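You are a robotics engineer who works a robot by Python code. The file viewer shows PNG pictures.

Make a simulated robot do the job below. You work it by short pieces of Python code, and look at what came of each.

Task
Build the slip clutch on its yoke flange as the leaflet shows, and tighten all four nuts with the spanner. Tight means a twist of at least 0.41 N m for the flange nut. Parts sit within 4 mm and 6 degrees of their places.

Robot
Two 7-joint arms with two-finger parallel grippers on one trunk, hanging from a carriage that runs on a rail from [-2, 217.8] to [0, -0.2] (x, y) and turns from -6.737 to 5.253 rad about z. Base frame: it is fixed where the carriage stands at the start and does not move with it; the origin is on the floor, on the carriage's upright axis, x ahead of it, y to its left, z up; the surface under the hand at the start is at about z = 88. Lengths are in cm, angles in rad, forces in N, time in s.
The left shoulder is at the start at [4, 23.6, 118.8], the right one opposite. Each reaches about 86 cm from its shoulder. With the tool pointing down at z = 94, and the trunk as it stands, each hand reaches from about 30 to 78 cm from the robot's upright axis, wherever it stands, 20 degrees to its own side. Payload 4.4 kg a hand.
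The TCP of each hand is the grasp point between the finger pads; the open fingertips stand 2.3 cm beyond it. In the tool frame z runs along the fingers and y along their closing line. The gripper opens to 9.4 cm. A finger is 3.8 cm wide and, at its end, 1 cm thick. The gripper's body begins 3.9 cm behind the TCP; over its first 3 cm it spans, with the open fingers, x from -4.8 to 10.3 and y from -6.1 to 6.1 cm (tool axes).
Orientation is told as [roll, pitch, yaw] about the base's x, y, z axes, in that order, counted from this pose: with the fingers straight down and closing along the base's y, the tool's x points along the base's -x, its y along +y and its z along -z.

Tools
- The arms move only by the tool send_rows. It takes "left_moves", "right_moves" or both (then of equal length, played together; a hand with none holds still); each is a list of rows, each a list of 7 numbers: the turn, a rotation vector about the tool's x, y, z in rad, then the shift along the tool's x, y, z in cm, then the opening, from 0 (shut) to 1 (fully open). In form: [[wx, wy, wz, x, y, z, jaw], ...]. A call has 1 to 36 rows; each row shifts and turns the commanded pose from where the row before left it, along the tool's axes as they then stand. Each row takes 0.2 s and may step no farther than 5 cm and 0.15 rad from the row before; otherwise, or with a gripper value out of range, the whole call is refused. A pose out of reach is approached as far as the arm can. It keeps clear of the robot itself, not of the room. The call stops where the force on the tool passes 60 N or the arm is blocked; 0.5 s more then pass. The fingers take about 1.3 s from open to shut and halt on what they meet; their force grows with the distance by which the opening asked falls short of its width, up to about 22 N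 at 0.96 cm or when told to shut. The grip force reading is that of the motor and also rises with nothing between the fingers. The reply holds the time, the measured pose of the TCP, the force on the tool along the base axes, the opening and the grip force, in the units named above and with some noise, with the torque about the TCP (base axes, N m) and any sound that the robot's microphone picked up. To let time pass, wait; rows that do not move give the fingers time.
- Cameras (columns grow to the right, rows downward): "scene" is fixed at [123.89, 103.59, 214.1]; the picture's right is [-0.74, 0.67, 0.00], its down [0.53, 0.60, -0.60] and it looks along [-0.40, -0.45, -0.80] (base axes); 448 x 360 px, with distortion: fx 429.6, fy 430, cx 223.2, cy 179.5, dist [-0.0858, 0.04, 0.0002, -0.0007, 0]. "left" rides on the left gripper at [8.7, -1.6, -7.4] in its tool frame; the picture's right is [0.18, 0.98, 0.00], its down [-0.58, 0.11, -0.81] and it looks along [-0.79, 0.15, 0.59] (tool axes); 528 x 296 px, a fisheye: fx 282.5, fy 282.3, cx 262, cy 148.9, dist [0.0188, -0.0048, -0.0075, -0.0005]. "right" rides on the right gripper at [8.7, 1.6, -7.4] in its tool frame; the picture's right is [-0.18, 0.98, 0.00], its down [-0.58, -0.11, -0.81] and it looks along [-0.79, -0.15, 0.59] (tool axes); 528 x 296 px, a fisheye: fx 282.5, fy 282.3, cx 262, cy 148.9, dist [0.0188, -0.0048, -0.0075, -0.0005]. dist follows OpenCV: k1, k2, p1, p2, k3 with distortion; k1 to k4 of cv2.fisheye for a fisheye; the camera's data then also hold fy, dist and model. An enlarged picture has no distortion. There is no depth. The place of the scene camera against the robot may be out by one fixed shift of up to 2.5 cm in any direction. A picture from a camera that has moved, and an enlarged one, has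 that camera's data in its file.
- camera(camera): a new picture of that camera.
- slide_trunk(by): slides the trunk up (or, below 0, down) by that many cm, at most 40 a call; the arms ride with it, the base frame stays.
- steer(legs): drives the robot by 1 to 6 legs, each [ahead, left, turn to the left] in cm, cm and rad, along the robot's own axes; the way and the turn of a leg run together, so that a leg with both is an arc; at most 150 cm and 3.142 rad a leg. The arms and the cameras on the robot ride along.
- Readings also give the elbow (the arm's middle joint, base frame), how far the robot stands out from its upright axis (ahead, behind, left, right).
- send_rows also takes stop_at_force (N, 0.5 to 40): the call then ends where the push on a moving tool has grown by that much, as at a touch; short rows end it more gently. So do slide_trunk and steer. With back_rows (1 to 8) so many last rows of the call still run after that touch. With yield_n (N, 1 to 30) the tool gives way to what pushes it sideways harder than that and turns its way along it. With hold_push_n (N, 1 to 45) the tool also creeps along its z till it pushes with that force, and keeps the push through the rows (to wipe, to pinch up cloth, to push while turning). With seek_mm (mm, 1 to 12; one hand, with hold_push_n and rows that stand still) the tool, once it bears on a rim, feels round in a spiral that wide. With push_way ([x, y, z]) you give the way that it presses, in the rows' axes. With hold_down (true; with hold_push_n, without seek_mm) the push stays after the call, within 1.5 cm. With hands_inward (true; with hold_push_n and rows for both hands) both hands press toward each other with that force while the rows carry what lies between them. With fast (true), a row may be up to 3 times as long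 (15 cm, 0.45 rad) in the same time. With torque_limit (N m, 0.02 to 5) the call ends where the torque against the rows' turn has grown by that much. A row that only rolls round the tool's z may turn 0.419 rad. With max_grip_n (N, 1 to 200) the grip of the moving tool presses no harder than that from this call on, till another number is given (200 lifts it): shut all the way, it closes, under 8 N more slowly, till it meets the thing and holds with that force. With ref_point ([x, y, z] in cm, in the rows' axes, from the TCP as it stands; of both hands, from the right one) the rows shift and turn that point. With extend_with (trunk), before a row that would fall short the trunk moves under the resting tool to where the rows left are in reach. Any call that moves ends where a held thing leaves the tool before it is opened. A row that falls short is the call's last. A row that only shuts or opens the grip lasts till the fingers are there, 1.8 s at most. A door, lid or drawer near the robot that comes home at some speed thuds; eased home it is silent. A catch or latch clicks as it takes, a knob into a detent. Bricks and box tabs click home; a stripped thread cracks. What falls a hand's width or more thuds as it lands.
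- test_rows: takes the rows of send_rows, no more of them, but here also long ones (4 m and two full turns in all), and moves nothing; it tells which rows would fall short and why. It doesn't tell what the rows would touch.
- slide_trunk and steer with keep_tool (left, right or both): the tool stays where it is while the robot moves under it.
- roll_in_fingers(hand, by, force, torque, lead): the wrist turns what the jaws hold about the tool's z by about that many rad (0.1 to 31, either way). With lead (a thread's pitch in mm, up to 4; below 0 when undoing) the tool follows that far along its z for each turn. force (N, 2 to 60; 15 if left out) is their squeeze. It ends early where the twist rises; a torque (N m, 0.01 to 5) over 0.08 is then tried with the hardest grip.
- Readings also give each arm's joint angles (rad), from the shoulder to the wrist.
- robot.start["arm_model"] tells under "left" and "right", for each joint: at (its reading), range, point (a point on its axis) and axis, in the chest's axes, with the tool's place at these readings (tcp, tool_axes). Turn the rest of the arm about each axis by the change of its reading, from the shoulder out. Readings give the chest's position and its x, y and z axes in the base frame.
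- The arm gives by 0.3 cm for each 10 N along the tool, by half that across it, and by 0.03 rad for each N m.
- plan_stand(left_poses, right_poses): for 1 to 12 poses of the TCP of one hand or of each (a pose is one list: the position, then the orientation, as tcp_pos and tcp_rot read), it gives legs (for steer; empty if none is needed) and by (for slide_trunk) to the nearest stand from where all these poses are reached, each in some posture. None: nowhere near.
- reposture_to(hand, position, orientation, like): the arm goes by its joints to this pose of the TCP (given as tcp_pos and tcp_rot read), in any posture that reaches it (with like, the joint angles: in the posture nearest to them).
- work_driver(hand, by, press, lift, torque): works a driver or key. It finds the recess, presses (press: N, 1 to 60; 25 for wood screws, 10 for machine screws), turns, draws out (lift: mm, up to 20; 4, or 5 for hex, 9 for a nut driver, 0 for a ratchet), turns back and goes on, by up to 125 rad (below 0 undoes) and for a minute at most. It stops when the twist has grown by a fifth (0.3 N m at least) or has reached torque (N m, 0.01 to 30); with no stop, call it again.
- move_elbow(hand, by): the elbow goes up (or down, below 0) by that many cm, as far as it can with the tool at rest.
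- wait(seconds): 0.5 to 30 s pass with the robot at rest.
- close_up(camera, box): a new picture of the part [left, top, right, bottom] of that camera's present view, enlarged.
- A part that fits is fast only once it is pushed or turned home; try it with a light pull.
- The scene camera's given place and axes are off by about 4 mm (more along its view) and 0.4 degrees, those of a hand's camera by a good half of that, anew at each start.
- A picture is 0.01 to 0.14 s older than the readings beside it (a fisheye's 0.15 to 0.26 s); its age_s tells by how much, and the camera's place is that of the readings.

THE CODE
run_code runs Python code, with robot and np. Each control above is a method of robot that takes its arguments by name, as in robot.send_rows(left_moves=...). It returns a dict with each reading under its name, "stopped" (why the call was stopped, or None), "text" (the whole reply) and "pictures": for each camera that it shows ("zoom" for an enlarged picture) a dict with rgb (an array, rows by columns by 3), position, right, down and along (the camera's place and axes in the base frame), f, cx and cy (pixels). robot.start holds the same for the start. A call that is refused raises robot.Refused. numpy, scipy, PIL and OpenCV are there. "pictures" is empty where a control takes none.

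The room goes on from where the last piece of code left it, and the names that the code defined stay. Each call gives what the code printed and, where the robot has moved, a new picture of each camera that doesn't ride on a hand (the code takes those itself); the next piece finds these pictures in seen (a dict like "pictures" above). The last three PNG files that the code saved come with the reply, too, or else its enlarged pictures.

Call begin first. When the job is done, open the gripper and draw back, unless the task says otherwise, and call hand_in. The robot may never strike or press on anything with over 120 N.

Request:
begin()

```text
The code runs in /workdir/runs/start0.
time_s: 0.0
left_tcp_pos: [33.85, 39.27, 129.27]
left_tcp_rot: [0.001, 0.0, 0.001]
left_wrist_force: [-0.2, 0.3, -0.2]
left_torque: [0.01, 0.01, -0.03]
left_width: 9.38
left_gripper_force: 0.1
left_joint angles: [0.079, 2.152, 0.353, 2.011, 2.281, -1.665, 0.559]
left_elbow: [5.39, 54.2, 140.44]
right_tcp_pos: [61.99, 3.67, 127.37]
right_tcp_rot: [0.0, -0.001, 0.001]
right_wrist_force: [-0.4, 0.5, 0.4]
right_torque: [-0.03, -0.01, -0.02]
right_width: 9.41
right_gripper_force: 0.1
right_joint angles: [1.885, -0.131, -1.274, 0.618, -1.588, 1.969, -2.351]
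right_elbow: [38.85, -15.7, 130.98]
trunk travel left (down, up): [-32.5, 44.5]
robot x, y, heading: [-0.0, -0.04, -0.004]
stands out: [67.5, 9.4, 62.6, 29.9]
chest position: [-0.01, 0.04, 118.8]
chest axes: [[1.0, 0.0, 0.0], [0.0, 1.0, 0.0], [0.0, 0.0, 1.0]]
at 0 s; pictures: scene
```

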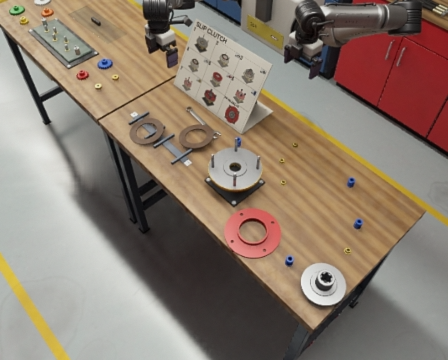

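```python
print(robot.start.keys())
print(robot.start['arm_model'])
from PIL import Image
def save(p,name,scale=1):
    im=Image.fromarray(p['rgb'].astype(np.uint8))
    if scale!=1: im=im.resize((int(im.width*scale),int(im.height*scale)),Image.LANCZOS)
    im.save(name)
r=robot.close_up(camera='scene',box=[170,15,280,135]); save(r['pictures']['zoom'],'a.png'); print(r['text'])
r=robot.camera(camera='left'); save(r['pictures']['left'],'b.png',2)
r=robot.camera(camera='right'); save(r['pictures']['right'],'c.png',2)
print({k:v for k,v in r['pictures']['right'].items() if k!='rgb'})
```

```text
dict_keys(['stopped', 'text', 'time_s', 'left_tcp_pos', 'left_tcp_rot', 'left_wrist_force', 'left_torque', 'left_width', 'left_gripper_force', 'left_joint angles', 'left_elbow', 'right_tcp_pos', 'right_tcp_rot', 'right_wrist_force', 'right_torque', 'right_width', 'right_gripper_force', 'right_joint angles', 'right_elbow', 'trunk travel left (down, up)', 'robot x, y, heading', 'stands out', 'chest position', 'chest axes', 'pictures', 'arm_model'])
{'left': {'at': [0.07871, 2.15164, 0.35238, 2.01132, 2.28062, -1.66452, 0.5592], 'range': [[-1.15192, 2.96706], [-0.40143, 2.56563], [-2.56563, 2.56563], [0.03491, 2.51327], [-2.86234, 2.86234], [-2.00713, 2.00713], [-3.00197, 3.00197]], 'point': [[4.0, 16.14, 0.0], [4.0, 23.44, 0.0], [3.52, 32.83, 6.15], [5.24, 54.15, 21.62], [15.13, 50.77, 24.62], [33.82, 39.08, 26.69], [33.82, 39.08, 21.19]], 'axis': [[0.0, -1.0, 0.0], [0.9969, 0.0, 0.0786], [0.0431, -0.836, -0.547], [0.4057, 0.515, -0.7551], [-0.8442, 0.5278, -0.0936], [-0.5301, -0.848, -0.0001], [-0.0001, -0.0001, 1.0]], 'slides': [False, False, False, False, False, False, False], 'tcp': [33.82, 39.09, 10.49], 'tool_axes': [[-1.0, -0.0005, -0.0001], [-0.0005, 1.0, 0.0001], [0.0001, 0.0001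, -1.0]]}, 'right': {'at': [1.88478, -0.13038, -1.27479, 0.6182, -1.58877, 1.96908, -2.35026], 'range': [[-1.15192, 2.96706], [-0.40143, 2.56563], [-2.56563, 2.56563], [0.03491, 2.51327], [-2.86234, 2.86234], [-2.00713, 2.00713], [-3.00197, 3.00197]], 'point': [[4.0, -16.14, 0.0], [4.0, -23.43, 0.0], [14.6, -21.97, 3.44], [38.67, -15.6, 12.22], [47.65, -10.95, 16.2], [61.99, 3.56, 24.79], [61.99, 3.56, 19.29]], 'axis': [[0.0, -1.0, 0.0], [0.3088, 0.0, -0.9511], [0.9431, 0.13, 0.3062], [-0.2593, -0.2892, 0.9215], [0.6478, 0.6556, 0.388], [-0.7115, 0.7027, 0.0007], [-0.0003, 0.0007, -1.0]], 'slides': [False, False, False, False, False, False, False], 'tcp': [61.99, 3.57, 8.59], 'tool_axes': [[-1.0, -0.0003, 0.0003], [-0.0003, 1.0, 0.0007], [-0.0003, 0.0007, -1.0]]}}
2.94 times; it has an f, cx and cy of its own
{'position': array([ 53.1 ,   5.36, 134.74]), 'right': array([0.1848, 0.9828, 0.0018]), 'down': array([ 0.582 , -0.1109,  0.8056]), 'along': array([ 0.7919, -0.1478, -0.5925]), 'f': 282.5, 'cx': 262.0, 'cy': 148.9, 'fy': 282.3, 'dist': array([ 0.0188, -0.0048, -0.0075, -0.0005]), 'model': 'fisheye', 'age_s': 0.21}
at 0 s; pictures: a.png, b.png, c.png
```

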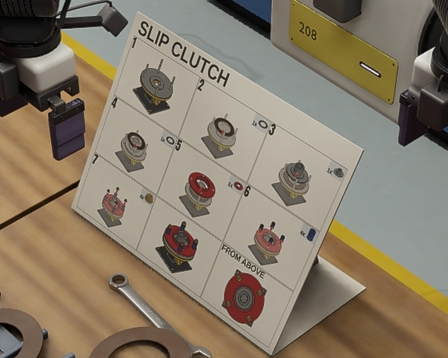

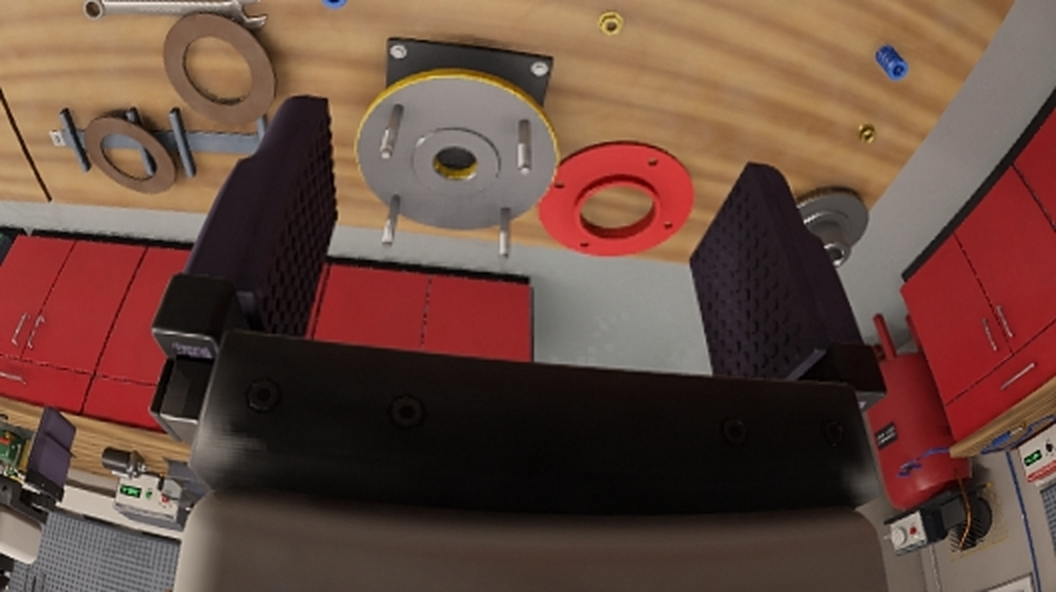

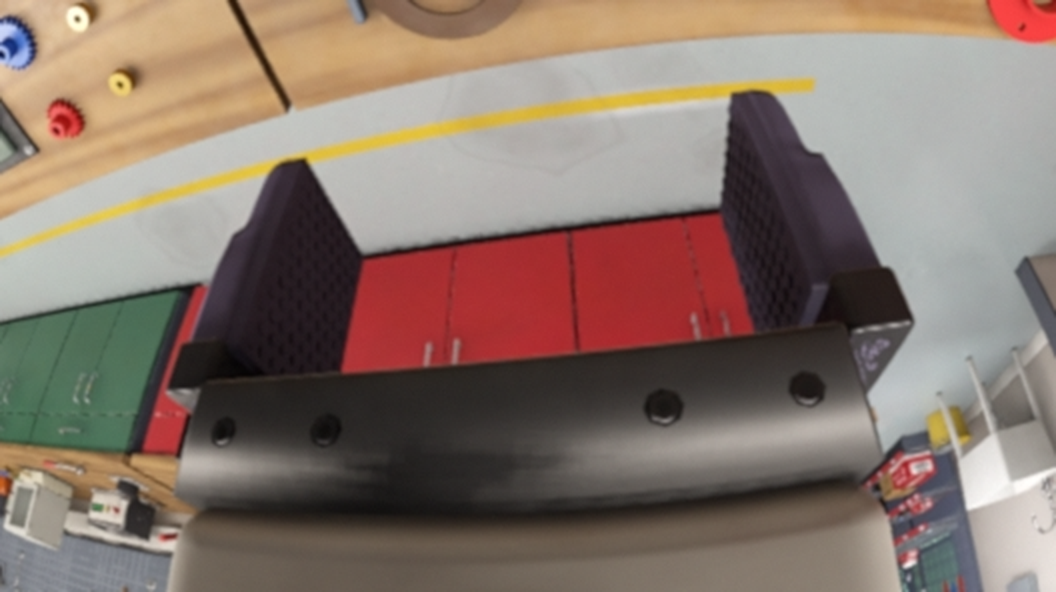

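```python
def zoom(cam,box,name=None,scale=1):
    r=robot.close_up(camera=cam,box=box); p=r['pictures']['zoom']
    if name: save(p,name,scale)
    return p
zoom('scene',[185,22,245,72],'a.png',2)
zoom('scene',[215,45,275,105],'b.png',2)
zoom('scene',[182,66,252,130],'c.png',2)
```

```text
at 0 s; pictures: a.png, b.png, c.png
```

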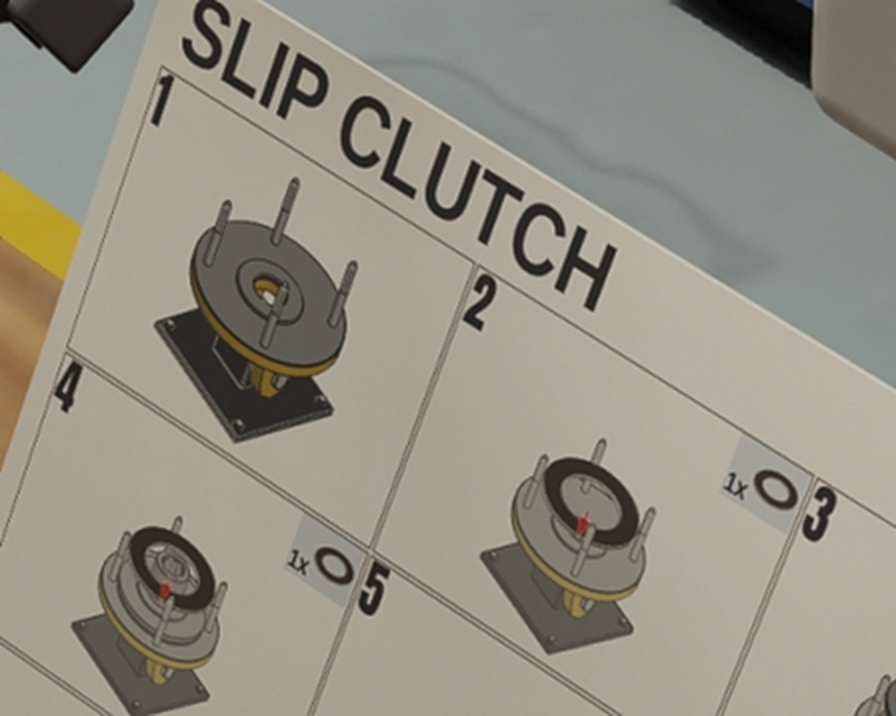

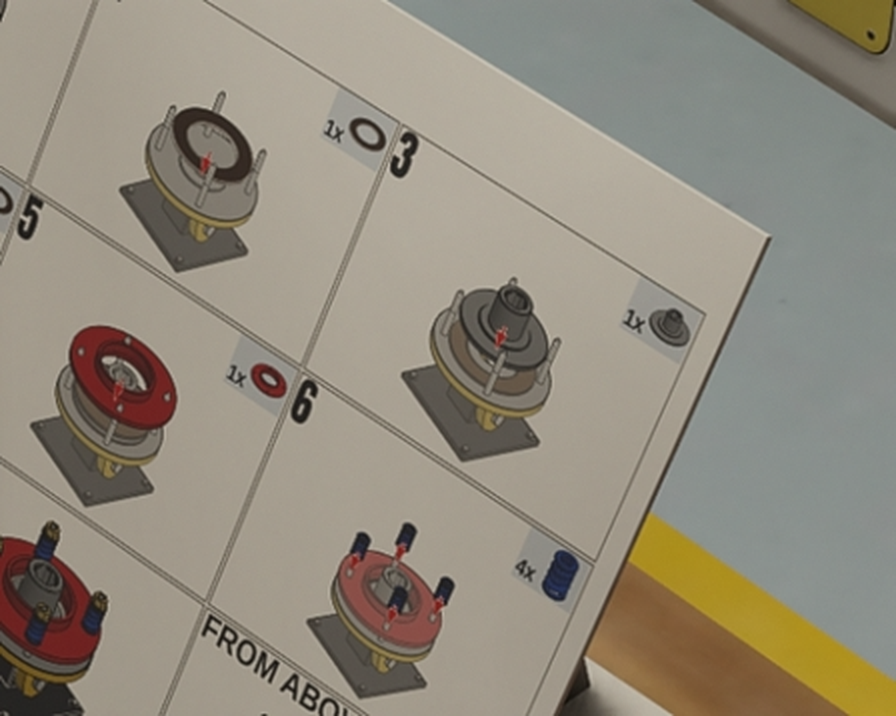

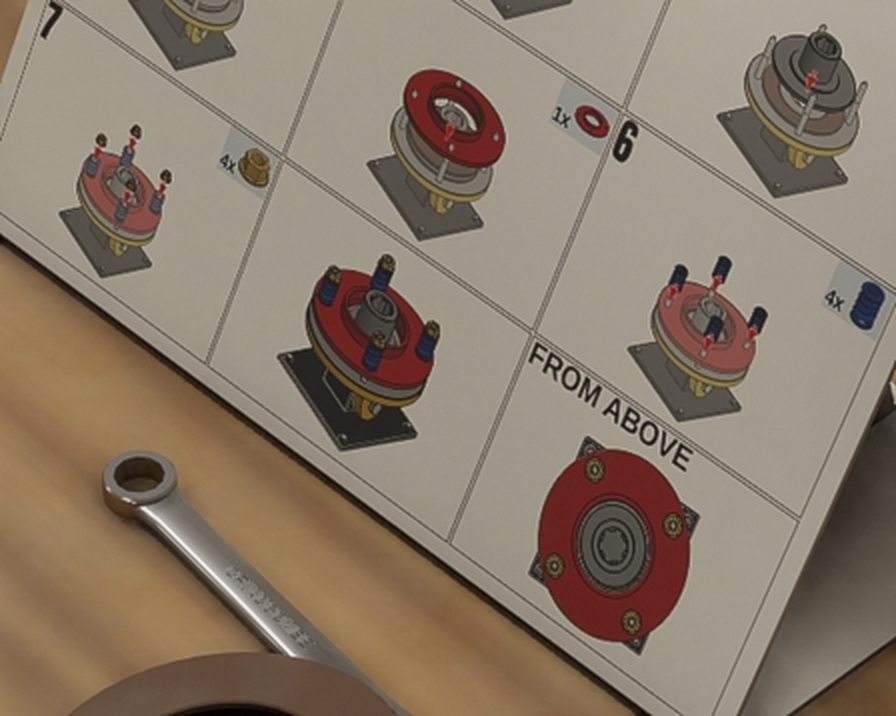

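```python
zoom('scene',[120,95,230,180],'a.png',2.5)
zoom('scene',[195,130,305,220],'b.png',2.5)
zoom('scene',[215,170,375,315],'c.png',2.5)
```

```text
at 0 s; pictures: a.png, b.png, c.png
```

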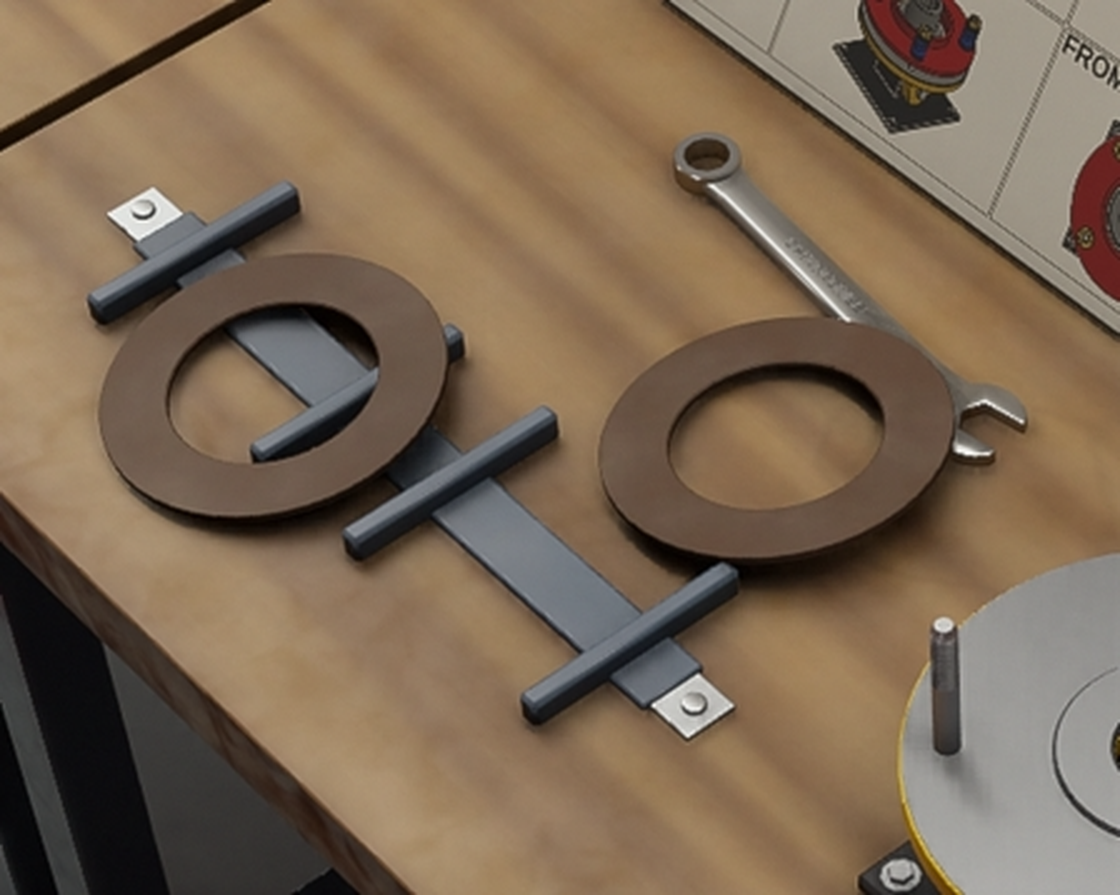

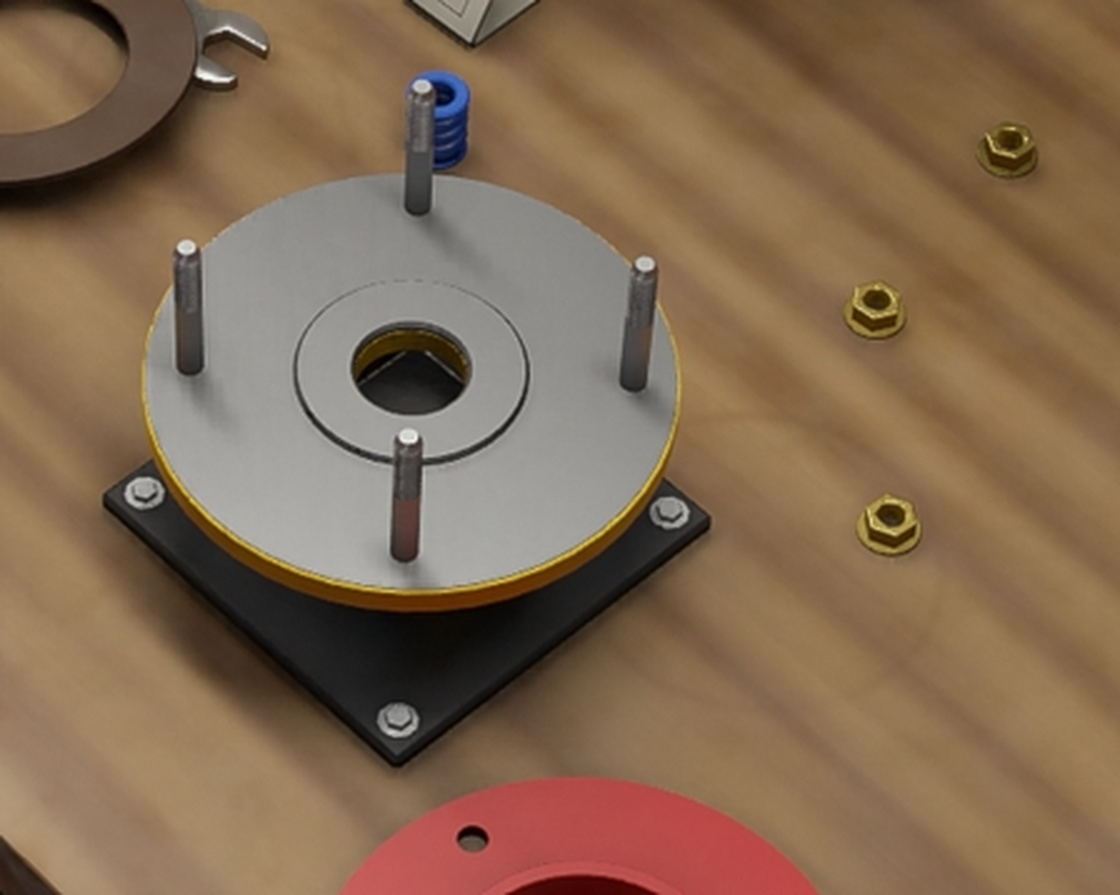

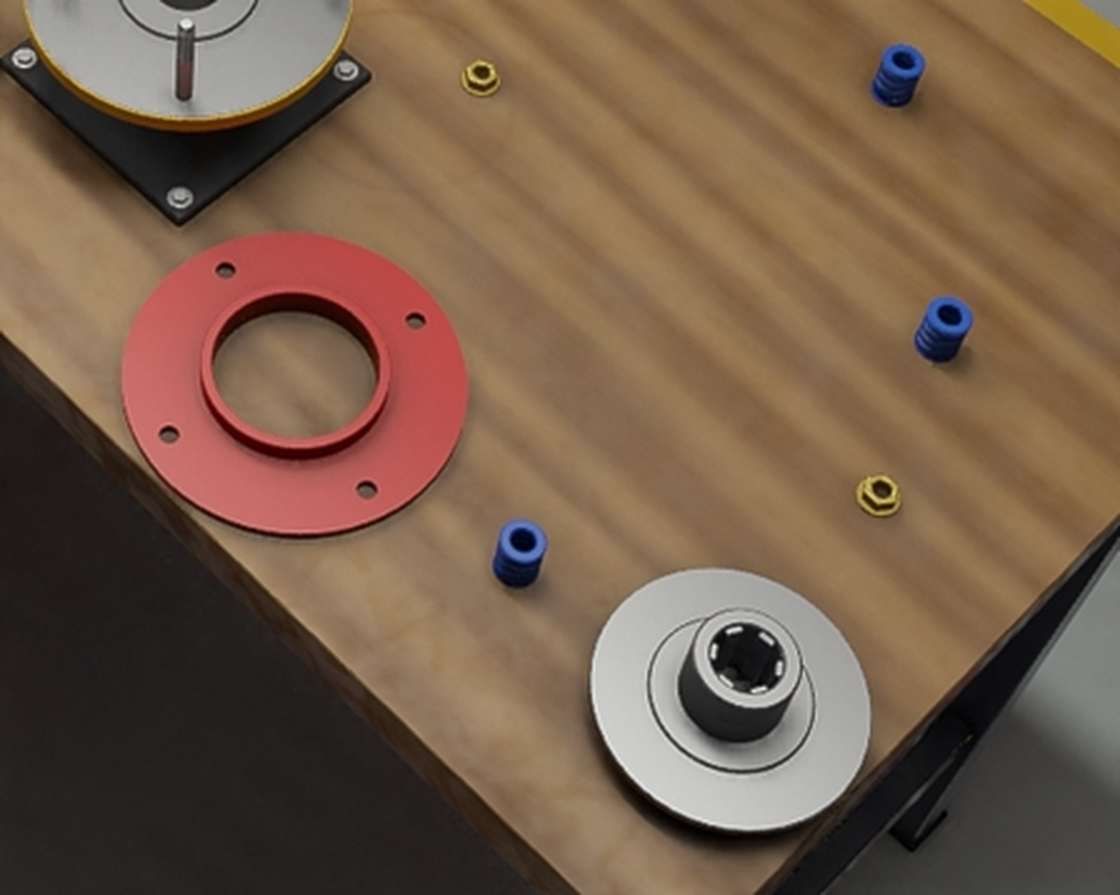

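```python
import time, cv2
from scipy.spatial.transform import Rotation as Rot
np.set_printoptions(precision=3,suppress=True,linewidth=150)
def Kmat(p): return np.array([[p['f'],0,p['cx']],[0,p.get('fy',p['f']),p['cy']],[0,0,1.]])
def Rc(p): return np.stack([p['right'],p['down'],p['along']],1)
def ray(p,u,v):
    pt=np.array([[[u,v]]],float)
    if p.get('model')=='fisheye':
        n=cv2.fisheye.undistortPoints(pt,Kmat(p),np.array(p['dist'],float))[0,0]
    elif p.get('dist') is not None:
        n=cv2.undistortPoints(pt,Kmat(p),np.array(p['dist'],float))[0,0]
    else:
        n=np.array([(u-p['cx'])/p['f'],(v-p['cy'])/p.get('fy',p['f'])])
    d=Rc(p)@np.array([n[0],n[1],1.]); return np.array(p['position'],float),d/np.linalg.norm(d)
def onz(p,u,v,z):
    o,d=ray(p,u,v); return o+d*(z-o[2])/d[2]
def proj(p,X):
    X=np.atleast_2d(np.array(X,float)); c=(X-p['position'])@Rc(p)
    if p.get('model')=='fisheye':
        r=np.hypot(c[:,0],c[:,1]); th=np.arctan2(r,c[:,2]); k=p['dist']
        td=th*(1+k[0]*th**2+k[1]*th**4+k[2]*th**6+k[3]*th**8)
        s=td/np.maximum(r,1e-9)
        return np.stack([p['f']*c[:,0]*s+p['cx'],p.get('fy',p['f'])*c[:,1]*s+p['cy']],1)
    elif p.get('dist') is not None:
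        return cv2.projectPoints(c.reshape(-1,1,3),np.zeros(3),np.zeros(3),Kmat(p),np.array(p['dist'],float))[0].reshape(-1,2)
    return np.stack([p['f']*c[:,0]/c[:,2]+p['cx'],p.get('fy',p['f'])*c[:,1]/c[:,2]+p['cy']],1)
def tri(obs):
    A=np.zeros((3,3));b=np.zeros(3);rs=[]
    for p,u,v in obs:
        o,d=ray(p,u,v);M=np.eye(3)-np.outer(d,d);A+=M;b+=M@o;rs.append((o,M))
    X=np.linalg.solve(A,b); return X,[float(np.linalg.norm(M@(X-o))) for o,M in rs]
S=robot.start['pictures']['scene']
print({k:v for k,v in S.items() if k!='rgb'})
for n,(u,v) in dict(ring1=(147,131),ring2=(196,137),spRing=(189.5,108),spOpen=(217,134),base=(235,185),red=(252,233),hub=(323,283),s1=(238,144),s2=(351,184),s3=(358,226),s4=(289,262),n1=(295,145),n2=(282,161),n3=(283,182),n4=(347,251),corner1=(313,331),corner2=(425,211),corner3=(100,121),leafL=(175,78),leafR=(243,132),leafB=(272,112)).items():
    print(n,onz(S,u,v,88))
```

```text
{'position': array([123.89, 103.59, 214.1 ]), 'right': array([-0.745,  0.667,  0.   ]), 'down': array([ 0.534,  0.596, -0.6  ]), 'along': array([-0.4  , -0.447, -0.8  ]), 'f': 429.6, 'cx': 223.2, 'cy': 179.5, 'fy': 430.0, 'dist': array([-0.086,  0.04 ,  0.   , -0.001,  0.   ]), 'model': 'radial', 'age_s': 0.091}
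ring1 [67.343 -5.398 88.   ]
ring2 [54.765 10.326 88.   ]
spRing [46.274 -4.204 88.   ]
spOpen [47.497 14.678 88.   ]
base [59.258 37.924 88.   ]
red [68.563 56.384 88.   ]
hub [64.52  84.229 88.   ]
s1 [44.89  24.152 88.   ]
s2 [27.241 66.038 88.   ]
s3 [39.678 78.817 88.   ]
s4 [67.148 72.072 88.   ]
n1 [28.578 39.413 88.   ]
n2 [38.294 41.58  88.   ]
n3 [45.251 48.662 88.   ]
n4 [50.053 82.265 88.   ]
corner1 [78.201 92.126 88.   ]
corner2 [16.861 91.268 88.   ]
corner3 [ 78.488 -23.11   88.   ]
leafL [ 38.913 -23.59   88.   ]
leafR [39.019 20.808 88.   ]
leafB [22.129 20.607 88.   ]
at 0 s; pictures: none, as the robot has not moved
```

```python
R0=np.diag([-1.,1,-1])
def Rrpy(r): return Rot.from_euler('xyz',r).as_matrix()@R0
def rpy(R): return Rot.from_matrix(R@R0).as_euler('xyz')
ST=dict(robot.start)
JAW={'left':1.0,'right':1.0}
def upd(r):
    for k,v in r.items():
        if k!='pictures': ST[k]=v
    return r
def pose(h): return np.array(ST[h+'_tcp_pos'],float),Rrpy(ST[h+'_tcp_rot'])
def show(h=None):
    for hh in ([h] if h else ['left','right']):
        print(hh,'pos',ST[hh+'_tcp_pos'],'rot',ST[hh+'_tcp_rot'],'F',ST[hh+'_wrist_force'],'T',ST[hh+'_torque'],'w',ST[hh+'_width'],'gf',ST[hh+'_gripper_force'],'\n    q',ST[hh+'_joint angles'],'elb',ST[hh+'_elbow'])
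    print('   t',ST['time_s'],'stopped',ST['stopped'],'base',ST['robot x, y, heading'],'chest',ST['chest position'])
def mkrows(p0,Ra,p1,Rb,jaw,step=3.0,astep=0.12,nmin=1):
    rv=Rot.from_matrix(Ra.T@Rb).as_rotvec(); d=np.array(p1,float)-p0
    n=int(max(nmin,np.ceil(np.linalg.norm(d)/step),np.ceil(np.linalg.norm(rv)/astep)))
    rows=[];R=Ra.copy();dR=Rot.from_rotvec(rv/n).as_matrix()
    for i in range(n):
        rows.append([*map(float,rv/n),*map(float,R.T@d/n),float(jaw)]);R=R@dR
    return rows
def send(h,rows,**kw):
    r=None
    for i in range(0,len(rows),36):
        r=upd(robot.send_rows(**{h+'_moves':rows[i:i+36]},**kw))
        if r['stopped']: print('STOPPED:',r['stopped']); break
    return r
def goto(h,p=None,R=None,jaw=None,step=3.0,astep=0.12,**kw):
    p0,Ra=pose(h)
    if p is None:p=p0
    if R is None:R=Ra
    if np.shape(R)==(3,):R=Rrpy(R)
    if jaw is not None: JAW[h]=jaw
    return send(h,mkrows(p0,Ra,p,R,JAW[h],step,astep),**kw)
def test(h,p,R):
    p0,Ra=pose(h)
    if np.shape(R)==(3,):R=Rrpy(R)
    rows=mkrows(p0,Ra,p,R,JAW[h],5,0.15)
    r=robot.test_rows(**{h+'_moves':rows}); return r['text']
def cam(c,name=None,scale=2):
    r=robot.camera(camera=c); p=r['pictures'][c]
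    if name: save(p,name,scale)
    return p
r=upd(robot.steer(legs=[[0,38,0]])); print(r['text'])
```

```text
time_s: 2.8
left_tcp_pos: [33.47, 77.7, 129.33]
left_tcp_rot: [0.001, 0.0, 0.003]
left_wrist_force: [-0.4, 0.4, 0.2]
left_torque: [-0.01, 0.04, -0.01]
left_width: 9.38
left_gripper_force: 0.1
left_joint angles: [0.079, 2.152, 0.353, 2.011, 2.281, -1.665, 0.559]
left_elbow: [4.8, 92.78, 140.5]
right_tcp_pos: [61.62, 42.33, 127.37]
right_tcp_rot: [0.001, -0.001, 0.002]
right_wrist_force: [0.4, -0.2, 0.0]
right_torque: [0.02, 0.01, -0.03]
right_width: 9.41
right_gripper_force: 0.1
right_joint angles: [1.885, -0.131, -1.274, 0.618, -1.588, 1.969, -2.351]
right_elbow: [38.4, 22.77, 131.02]
trunk travel left (down, up): [-32.5, 44.5]
robot x, y, heading: [-0.31, 38.57, 0.003]
stands out: [67.5, 9.4, 62.6, 29.8]
chest position: [-0.3, 38.57, 118.81]
chest axes: [[1.0, 0.0015, 0.0], [-0.0015, 1.0, 0.0002], [0.0, -0.0002, 1.0]]
at 3 s; pictures: scene
```

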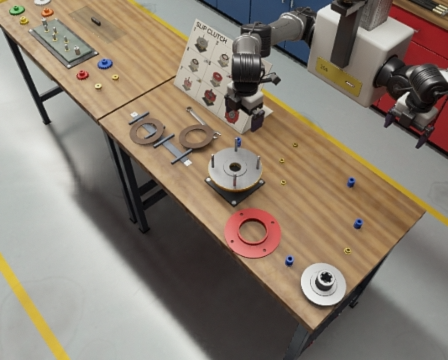

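```python
AM=robot.start['arm_model']
def fk(h,q,chest=None,pts=False):
    m=AM[h];R=np.eye(3);t=np.zeros(3);P=[]
    for i in range(7):
        a=np.array(m['axis'][i]);a/=np.linalg.norm(a);c=np.array(m['point'][i])
        P.append(R@c+t)
        Ri=Rot.from_rotvec(a*(q[i]-m['at'][i])).as_matrix()
        t=t+R@(c-Ri@c);R=R@Ri
    p=R@np.array(m['tcp'])+t;Rt=R@np.array(m['tool_axes']).T
    C=np.array(ST['chest axes']).T;c=np.array(ST['chest position'] if chest is None else chest)
    if pts: return C@p+c,C@Rt,np.array([C@x+c for x in P])
    return C@p+c,C@Rt
for h in ['left','right']:
    p,R,P=fk(h,ST[h+'_joint angles'],pts=True);print(p,rpy(R));print(P)
print(test('right',[68,20,125],[0,0,0]))
print(test('left',[42,45,118],[0,0,0]))
```

```text
[ 33.453  77.7   129.345] [ 0.    -0.     0.002]
[[  3.676  54.716 118.813]
 [  3.665  62.016 118.815]
 [  3.169  71.402 124.97 ]
 [  4.851  92.715 140.454]
 [ 14.743  89.348 143.462]
 [ 33.447  77.683 145.545]
 [ 33.449  77.686 140.045]]
[ 61.657  42.28  127.422] [0.002 0.001 0.003]
[[  3.724  22.436 118.807]
 [  3.735  15.146 118.805]
 [ 14.331  16.628 122.248]
 [ 38.385  23.048 131.035]
 [ 47.355  27.714 135.02 ]
 [ 61.664  42.248 143.622]
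 [ 61.661  42.255 138.122]]
every row is in reach
left hand would fall short: row 8 (row 8: joint 1, 2 at its end (1 is at the shoulder); short by 3.5 cm and 0.0 rad; another posture of the arm reaches the last pose; with extend_with the robot looks for a place from which the rows are in reach)
at 3 s; pictures: scene
```

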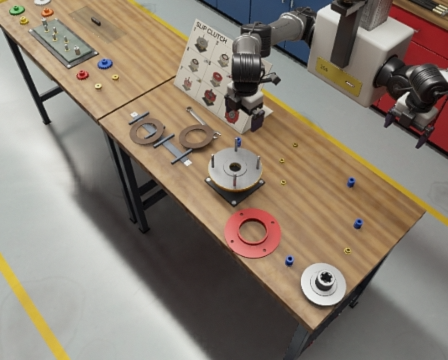

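```python
from scipy.optimize import least_squares
LIM=np.array(AM['left']['range'])
def ik(h,p,R,q0,chest=None,wmid=0.02,elbz=None):
    if np.shape(R)==(3,):R=Rrpy(R)
    mid=LIM.mean(1);half=(LIM[:,1]-LIM[:,0])/2
    def f(q):
        pp,RR,P=fk(h,q,chest,True)
        e=[*(pp-p),*(30*Rot.from_matrix(RR@R.T).as_rotvec()),*(wmid*5*((q-mid)/half)**3)]
        if elbz is not None: e.append(0.02*(P[3][2]-elbz))
        return np.array(e)
    s=least_squares(f,np.clip(q0,LIM[:,0]+1e-3,LIM[:,1]-1e-3),bounds=(LIM[:,0],LIM[:,1]))
    pp,RR,P=fk(h,s.x,chest,True)
    return s.x,np.linalg.norm(s.fun[:6]),P[3]
def iks(h,p,R,chest=None,n=20,**kw):
    rng=np.random.default_rng(0);out=[]
    for i in range(n):
        q,e,el=ik(h,p,R,rng.uniform(LIM[:,0],LIM[:,1]),chest,**kw)
        if e<0.2 and not any(np.abs(q-o[0]).max()<0.3 for o in out): out.append((q,e,el))
    for q,e,el in out: print(q,round(e,3),el,'margin',round(float(np.min(np.minimum(q-LIM[:,0],LIM[:,1]-q))),2))
    return out
for h in ['left','right']:
    print(h); iks(h,[59,38,106],[0,0,0],chest=[-0.3,38.57,130],n=12)
```

```text
left
[ 1.488  0.159 -1.669  1.231  1.531 -1.439  1.077] 0.0 [ 40.975  64.921 126.614] margin 0.56
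[ 1.534  0.152 -1.748  1.231 -1.543  1.386 -2.063] 0.0 [ 41.096  64.717 128.102] margin 0.55
right
[ 1.491  0.192 -1.672  1.26   1.531 -1.436  1.076] 0.0 [ 40.957  11.103 126.702] margin 0.57
[ 1.538  0.186 -1.751  1.26  -1.545  1.383 -2.065] 0.0 [ 41.081  11.315 128.197] margin 0.59
at 3 s; pictures: none, as the robot has not moved
```

```python
r=upd(robot.slide_trunk(by=10)); show()
goto('right',[58,8,135],[0,0,0]); show('right')
q,e,el=ik('left',np.array([48,55,128.]),[0,0,0],np.array([1.488,0.159,-1.669,1.231,1.531,-1.439,1.077]));print(q,e,el)
r=upd(robot.reposture_to(hand='left',position=[48,55,128],orientation=[0,0,0],like=list(map(float,q)))); show()
```

```text
left pos [33.36, 77.62, 139.25] rot [0.001, 0.0, 0.003] F [-0.4, -0.3, -0.3] T [0.0, -0.01, 0.01] w 9.38 gf 0.1 
    q [0.079, 2.154, 0.354, 2.009, 2.283, -1.667, 0.559] elb [4.6, 92.6, 150.49]
right pos [61.69, 42.21, 137.41] rot [0.0, -0.001, 0.002] F [-0.5, 0.9, -0.6] T [0.0, 0.0, -0.03] w 9.41 gf 0.1 
    q [1.888, -0.133, -1.279, 0.613, -1.583, 1.969, -2.353] elb [38.31, 22.95, 141.12]
   t 4.6 stopped None base [-0.31, 38.6, 0.003] chest [-0.32, 38.52, 128.63]
right pos [57.83, 8.06, 134.98] rot [0.001, 0.0, 0.003] F [-0.5, 0.3, 0.4] T [-0.03, 0.0, 0.03] w 9.41 gf 0.1 
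    q [2.023, 0.737, -1.677, 1.335, -1.286, 1.84, -2.524] elb [30.86, -7.56, 141.61]
   t 7.4 stopped None base [-0.31, 38.6, 0.003] chest [-0.25, 38.49, 128.87]
[ 2.039  0.683 -1.751  1.846  1.95  -1.591  1.133] 0.00017463076925313173 [ 31.581  83.217 142.385]
Traceback (most recent call last):
  File "code8", line 5, in <module>
    r=upd(robot.reposture_to(hand='left',position=[48,55,128],orientation=[0,0,0],like=list(map(float,q)))); show()
          ~~~~~~~~~~~~~~~~~~^^^^^^^^^^^^^^^^^^^^^^^^^^^^^^^^^^^^^^^^^^^^^^^^^^^^^^^^^^^^^^^^^^^^^^^^^^^^^^
Refused: it found no way there; nothing moved
at 7 s; pictures: scene
```

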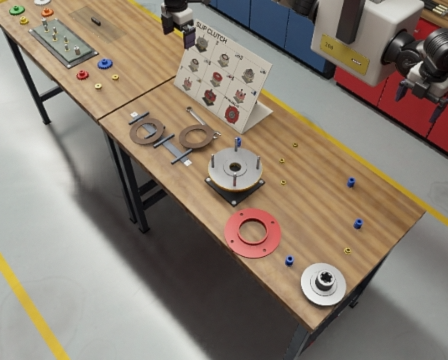

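```python
print(test('left',[55,65,125],[0,0,0]))
goto('left',[55,65,125],[0,0,0]); show('left')
```

```text
every row is in reach
left pos [55.01, 64.87, 125.05] rot [0.001, 0.002, 0.003] F [-1.4, 0.7, 0.1] T [0.0, -0.01, 0.01] w 9.38 gf 0.0 
    q [-0.838, 2.503, 0.794, 1.616, 2.147, -1.307, 0.67] elb [28.31, 82.45, 148.14]
   t 9.9 stopped None base [-0.31, 38.6, 0.003] chest [-0.39, 38.52, 128.71]
at 10 s; pictures: scene
```

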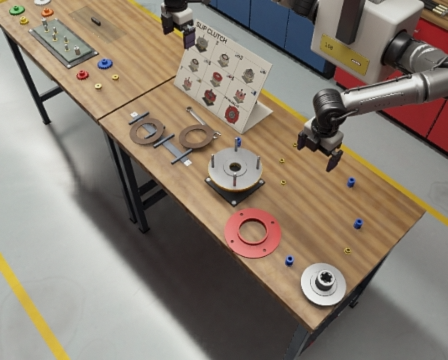

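```python
for tgt in ([55,75,128],[50,90,128],[45,100,128]):
    q,e,el=ik('left',np.array(tgt,float),[0,0,0],np.array([1.488,0.159,-1.669,1.231,1.531,-1.439,1.077]));print(q,e,el)
    try:
        r=upd(robot.reposture_to(hand='left',position=tgt,orientation=[0,0,0],like=list(map(float,q)))); show('left');break
    except robot.Refused as ex: print(ex)
```

```text
[ 2.022  0.921 -1.812  1.514  1.833 -1.708  0.577] 0.0002462694674328179 [ 26.413  89.988 138.965]
left pos [55.05, 75.08, 127.96] rot [-0.004, -0.002, -0.002] F [-0.5, 0.7, -0.4] T [0.03, 0.02, -0.02] w 9.38 gf 0.0 
    q [1.969, 0.932, -1.733, 1.518, 1.803, -1.738, 0.585] elb [26.64, 90.51, 137.96]
   t 16.4 stopped None base [-0.31, 38.6, 0.003] chest [-0.38, 38.52, 128.73]
at 16 s; pictures: scene
```

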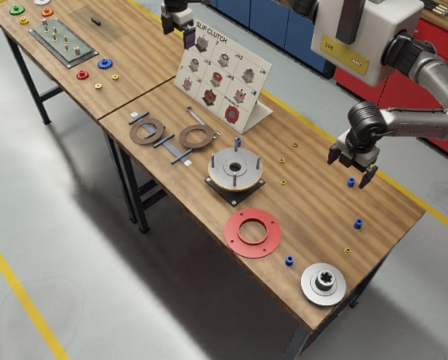

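```python
for z in (96,98,100,102,104): print(onz(S,235.3,167,z))
CAMP={'left':np.array([8.7,-1.6,-7.4]),'right':np.array([8.7,1.6,-7.4])}
def lookpos(h,X,dist,R,ang=0.62):
    # TCP position so that X lies 'dist' from the camera, 'ang' off the tool z, in the camera's mid plane
    if np.shape(R)==(3,):R=Rrpy(R)
    c=CAMP[h];u=np.array([-c[0],-c[1],0]);u/=np.linalg.norm(u)
    d=u*np.sin(ang)+np.array([0,0,np.cos(ang)])
    return np.array(X,float)-R@(c+dist*d)
V={}
P=lookpos('left',[59,38,101],28,[0,0,0]);print(P)
print(test('left',P,[0,0,0]))
goto('left',P,[0,0,0]);show('left')
V['f1']=cam('left','a.png')
```

```text
[57.963 36.424 96.   ]
[59.079 37.561 98.   ]
[ 60.196  38.699 100.   ]
[ 61.312  39.836 102.   ]
[ 62.429  40.973 104.   ]
[ 51.699  36.657 116.389]
every row is in reach
left pos [51.8, 36.91, 116.34] rot [0.002, 0.005, 0.002] F [0.2, 0.3, -0.1] T [-0.02, 0.04, 0.02] w 9.38 gf 0.1 
    q [1.78, 0.222, -1.745, 1.552, 1.784, -1.452, 1.297] elb [40.21, 67.27, 135.81]
   t 19.7 stopped None base [-0.31, 38.6, 0.003] chest [-0.23, 38.6, 128.69]
at 20 s; pictures: scene, a.png
```

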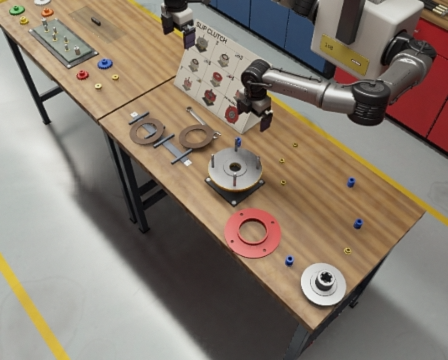

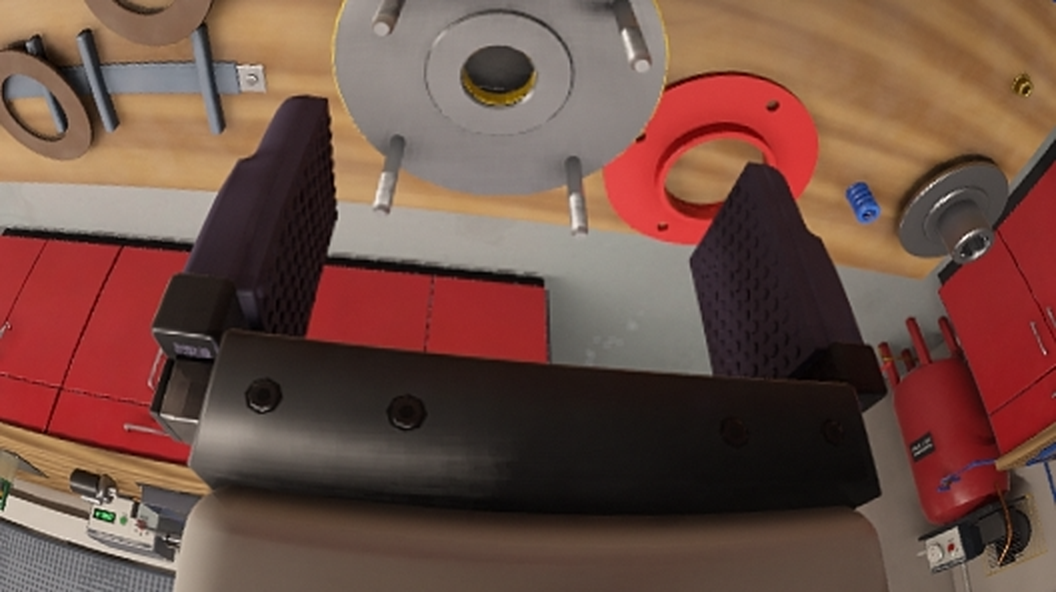

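```python
def settle(s=0.5): return upd(robot.wait(seconds=s))
def zat(c,X,hw,name=None,scale=2,hh=None):
    p=cam(c);u,v=proj(p,X)[0];H,W=p['rgb'].shape[:2]
    if hh is None: hh=hw*H/W
    l=min(max(u-hw,0),W-2*hw);t=min(max(v-hh,0),H-2*hh)
    z=zoom(c,[int(round(l)),int(round(t)),int(round(l+2*hw)),int(round(t+2*hh))],name,scale)
    z['tcp']=pose(c) if c!='scene' else None
    return z
FC=np.array([59,37.5,100.])
R=Rrpy([0,0.3,0]);P=lookpos('left',FC,28,R,0.72);print(P);goto('left',P,R);settle();show('left')
V['f2']=zat('left',FC,140,'a.png');print({k:v for k,v in V['f2'].items() if k!='rgb'},V['f2']['rgb'].shape)
R=Rrpy([0,0.1,-1.3]);P=lookpos('left',FC,28,R,0.72);print(P,test('left',P,R));goto('left',P,R);settle();show('left')
V['f3']=zat('left',FC,140,'b.png')
R=Rrpy([0,0.1,1.3]);P=lookpos('left',FC,28,R,0.72);print(P,test('left',P,R))
```

```text
[ 53.998  35.761 115.836]
left pos [53.91, 35.74, 115.79] rot [-0.001, 0.297, -0.001] F [-0.1, -0.4, 1.0] T [-0.02, -0.01, -0.01] w 9.38 gf 0.0 
    q [1.691, 0.115, -1.695, 1.225, 1.988, -1.644, 1.098] elb [41.1, 63.34, 132.65]
   t 21.3 stopped None base [-0.31, 38.6, 0.003] chest [-0.23, 38.6, 128.69]
{'position': array([ 47.8 ,  34.  , 125.36]), 'right': array([-0.176,  0.983,  0.052]), 'down': array([0.793, 0.111, 0.599]), 'along': array([ 0.583,  0.147, -0.799]), 'f': 447.7, 'cx': 261.5, 'cy': 379.5, 'age_s': 0.253, 'tcp': (array([ 53.91,  35.74, 115.79]), array([[-0.956,  0.001, -0.293],
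       [ 0.001,  1.   , -0.001],
       [ 0.293, -0.001, -0.956]]))} (528, 528, 3)
[ 55.171  44.79  114.527] every row is in reach
left pos [55.15, 44.72, 114.53] rot [0.0, 0.102, -1.299] F [0.0, -0.1, -0.4] T [0.01, 0.01, -0.01] w 9.38 gf 0.1 
    q [1.693, 0.339, -1.703, 1.513, 1.677, -1.588, -0.14] elb [39.95, 71.71, 132.88]
   t 24.4 stopped None base [-0.31, 38.6, 0.003] chest [-0.3, 38.61, 128.99]
[ 58.523  29.28  114.527] every row is in reach
at 24 s; pictures: scene, a.png, b.png
```

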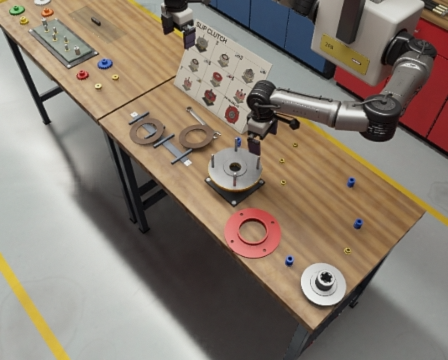

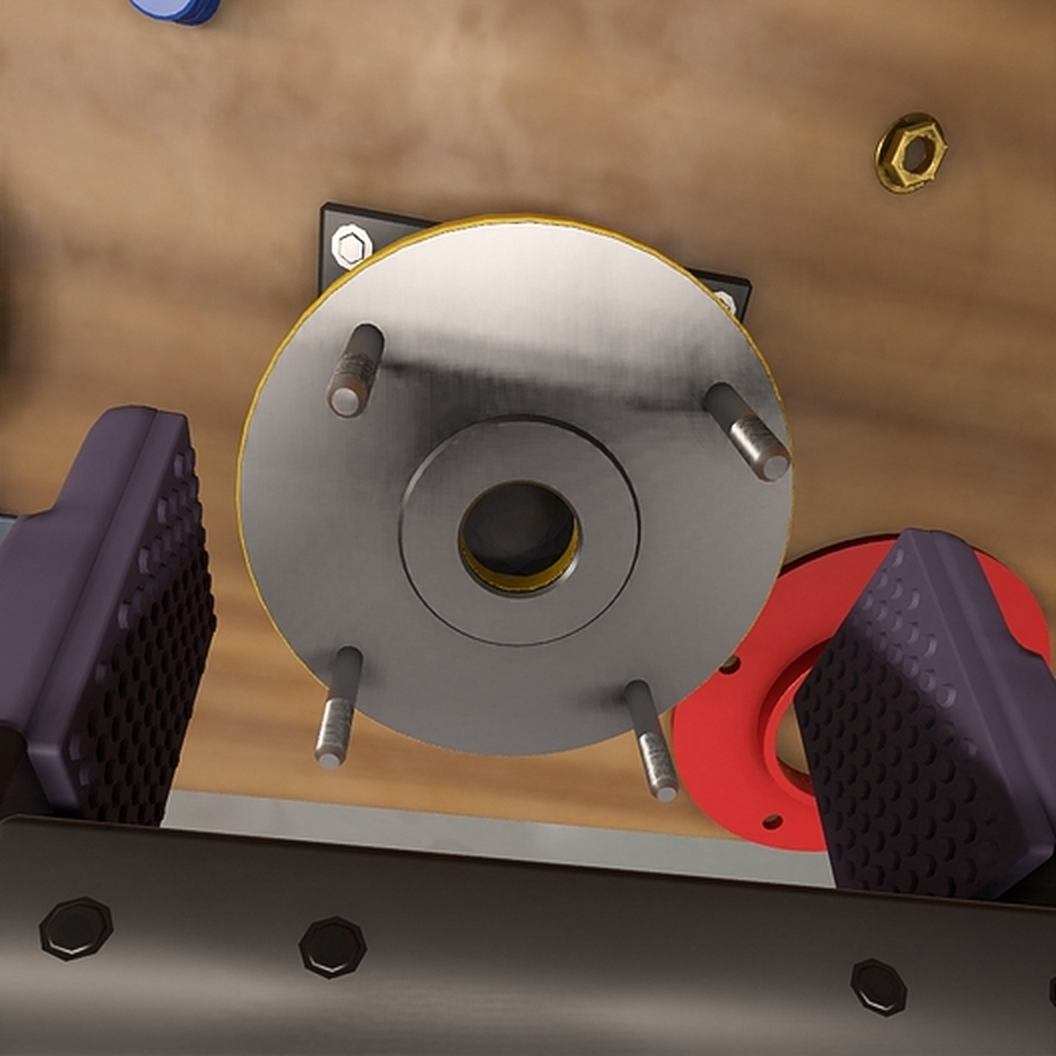

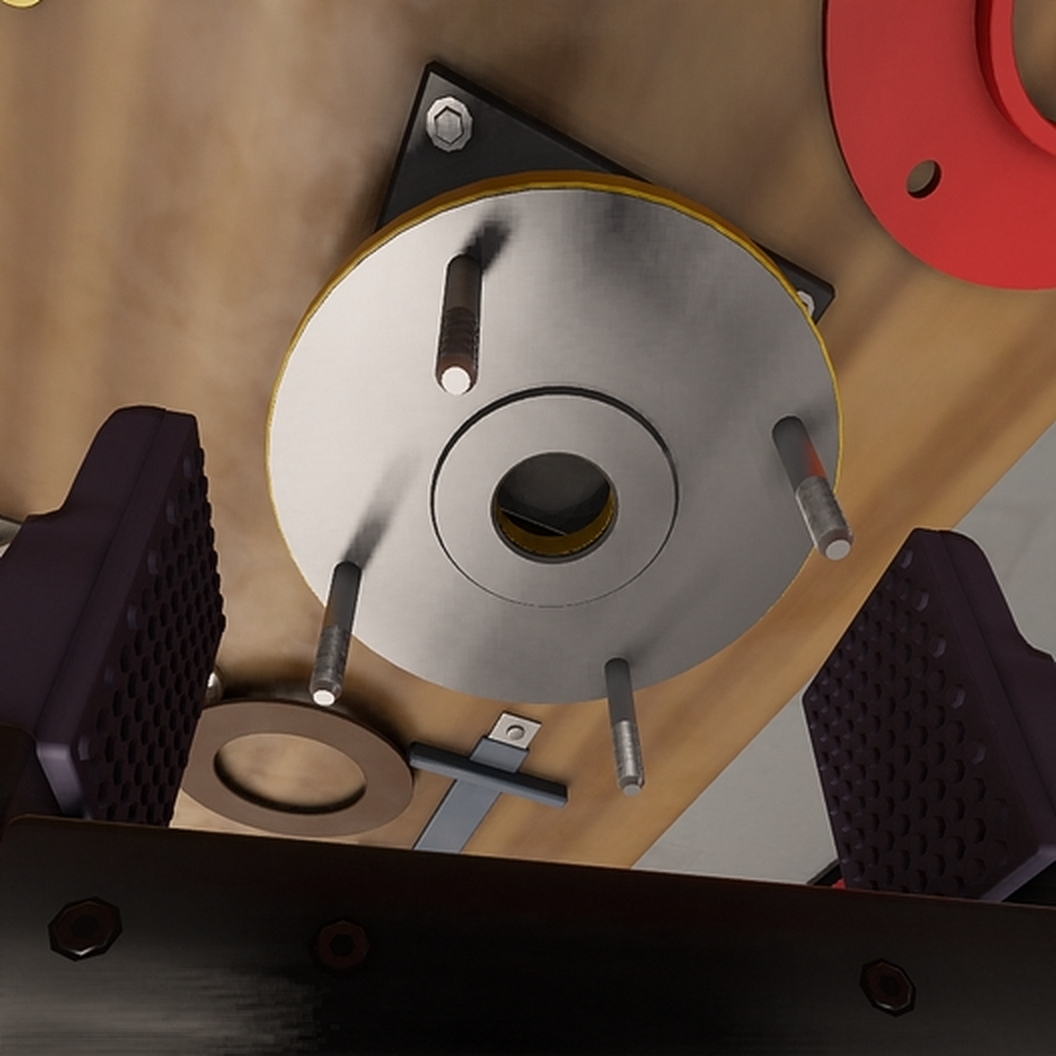

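```python
R=Rrpy([0,0.1,1.3]);P=lookpos('left',FC,28,R,0.72);goto('left',P,R);settle();show('left')
V['f4']=zat('left',FC,140,'a.png')
R=Rrpy([0,-0.25,0.0]);P=lookpos('left',FC,27,R,0.68);print(P);goto('left',P,R);settle();show('left')
V['f5']=zat('left',FC,140,'b.png')
R=Rrpy([0,0.2,-2.6]);P=lookpos('left',FC,28,R,0.72);print(P,test('left',P,R));goto('left',P,R);settle();show('left')
V['f6']=zat('left',FC,140,'c.png')
r=robot.camera(camera='left');print(r.keys())
```

```text
left pos [58.53, 29.06, 114.45] rot [0.003, 0.101, 1.3] F [-1.1, 0.4, 0.3] T [0.01, 0.02, 0.0] w 9.38 gf 0.0 
    q [1.686, -0.035, -1.742, 1.056, 1.833, -1.408, 2.36] elb [40.87, 57.64, 132.88]
   t 29.7 stopped None base [-0.31, 38.6, 0.003] chest [-0.27, 38.51, 129.38]
[ 47.888  36.029 111.193]
left pos [47.83, 36.17, 111.17] rot [0.003, -0.253, -0.003] F [0.2, -0.3, -0.1] T [0.01, 0.0, -0.03] w 9.38 gf 0.0 
    q [1.772, 0.223, -1.866, 1.827, 1.438, -1.288, 1.628] elb [40.18, 67.49, 135.8]
   t 33.0 stopped None base [-0.31, 38.6, 0.003] chest [-0.27, 38.51, 129.43]
[ 63.723  42.371 115.258] every row is in reach
left pos [63.81, 42.4, 115.42] rot [-0.002, 0.201, -2.596] F [0.4, 1.0, 0.7] T [-0.05, 0.0, -0.01] w 9.38 gf 0.1 
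    q [1.751, 0.182, -1.836, 1.203, 1.62, -1.417, -1.588] elb [40.47, 65.68, 135.07]
   t 38.3 stopped None base [-0.31, 38.6, 0.003] chest [-0.27, 38.63, 129.38]
dict_keys(['stopped', 'text', 'taken', 'pictures'])
at 38 s; pictures: scene, a.png, b.png, c.png
```

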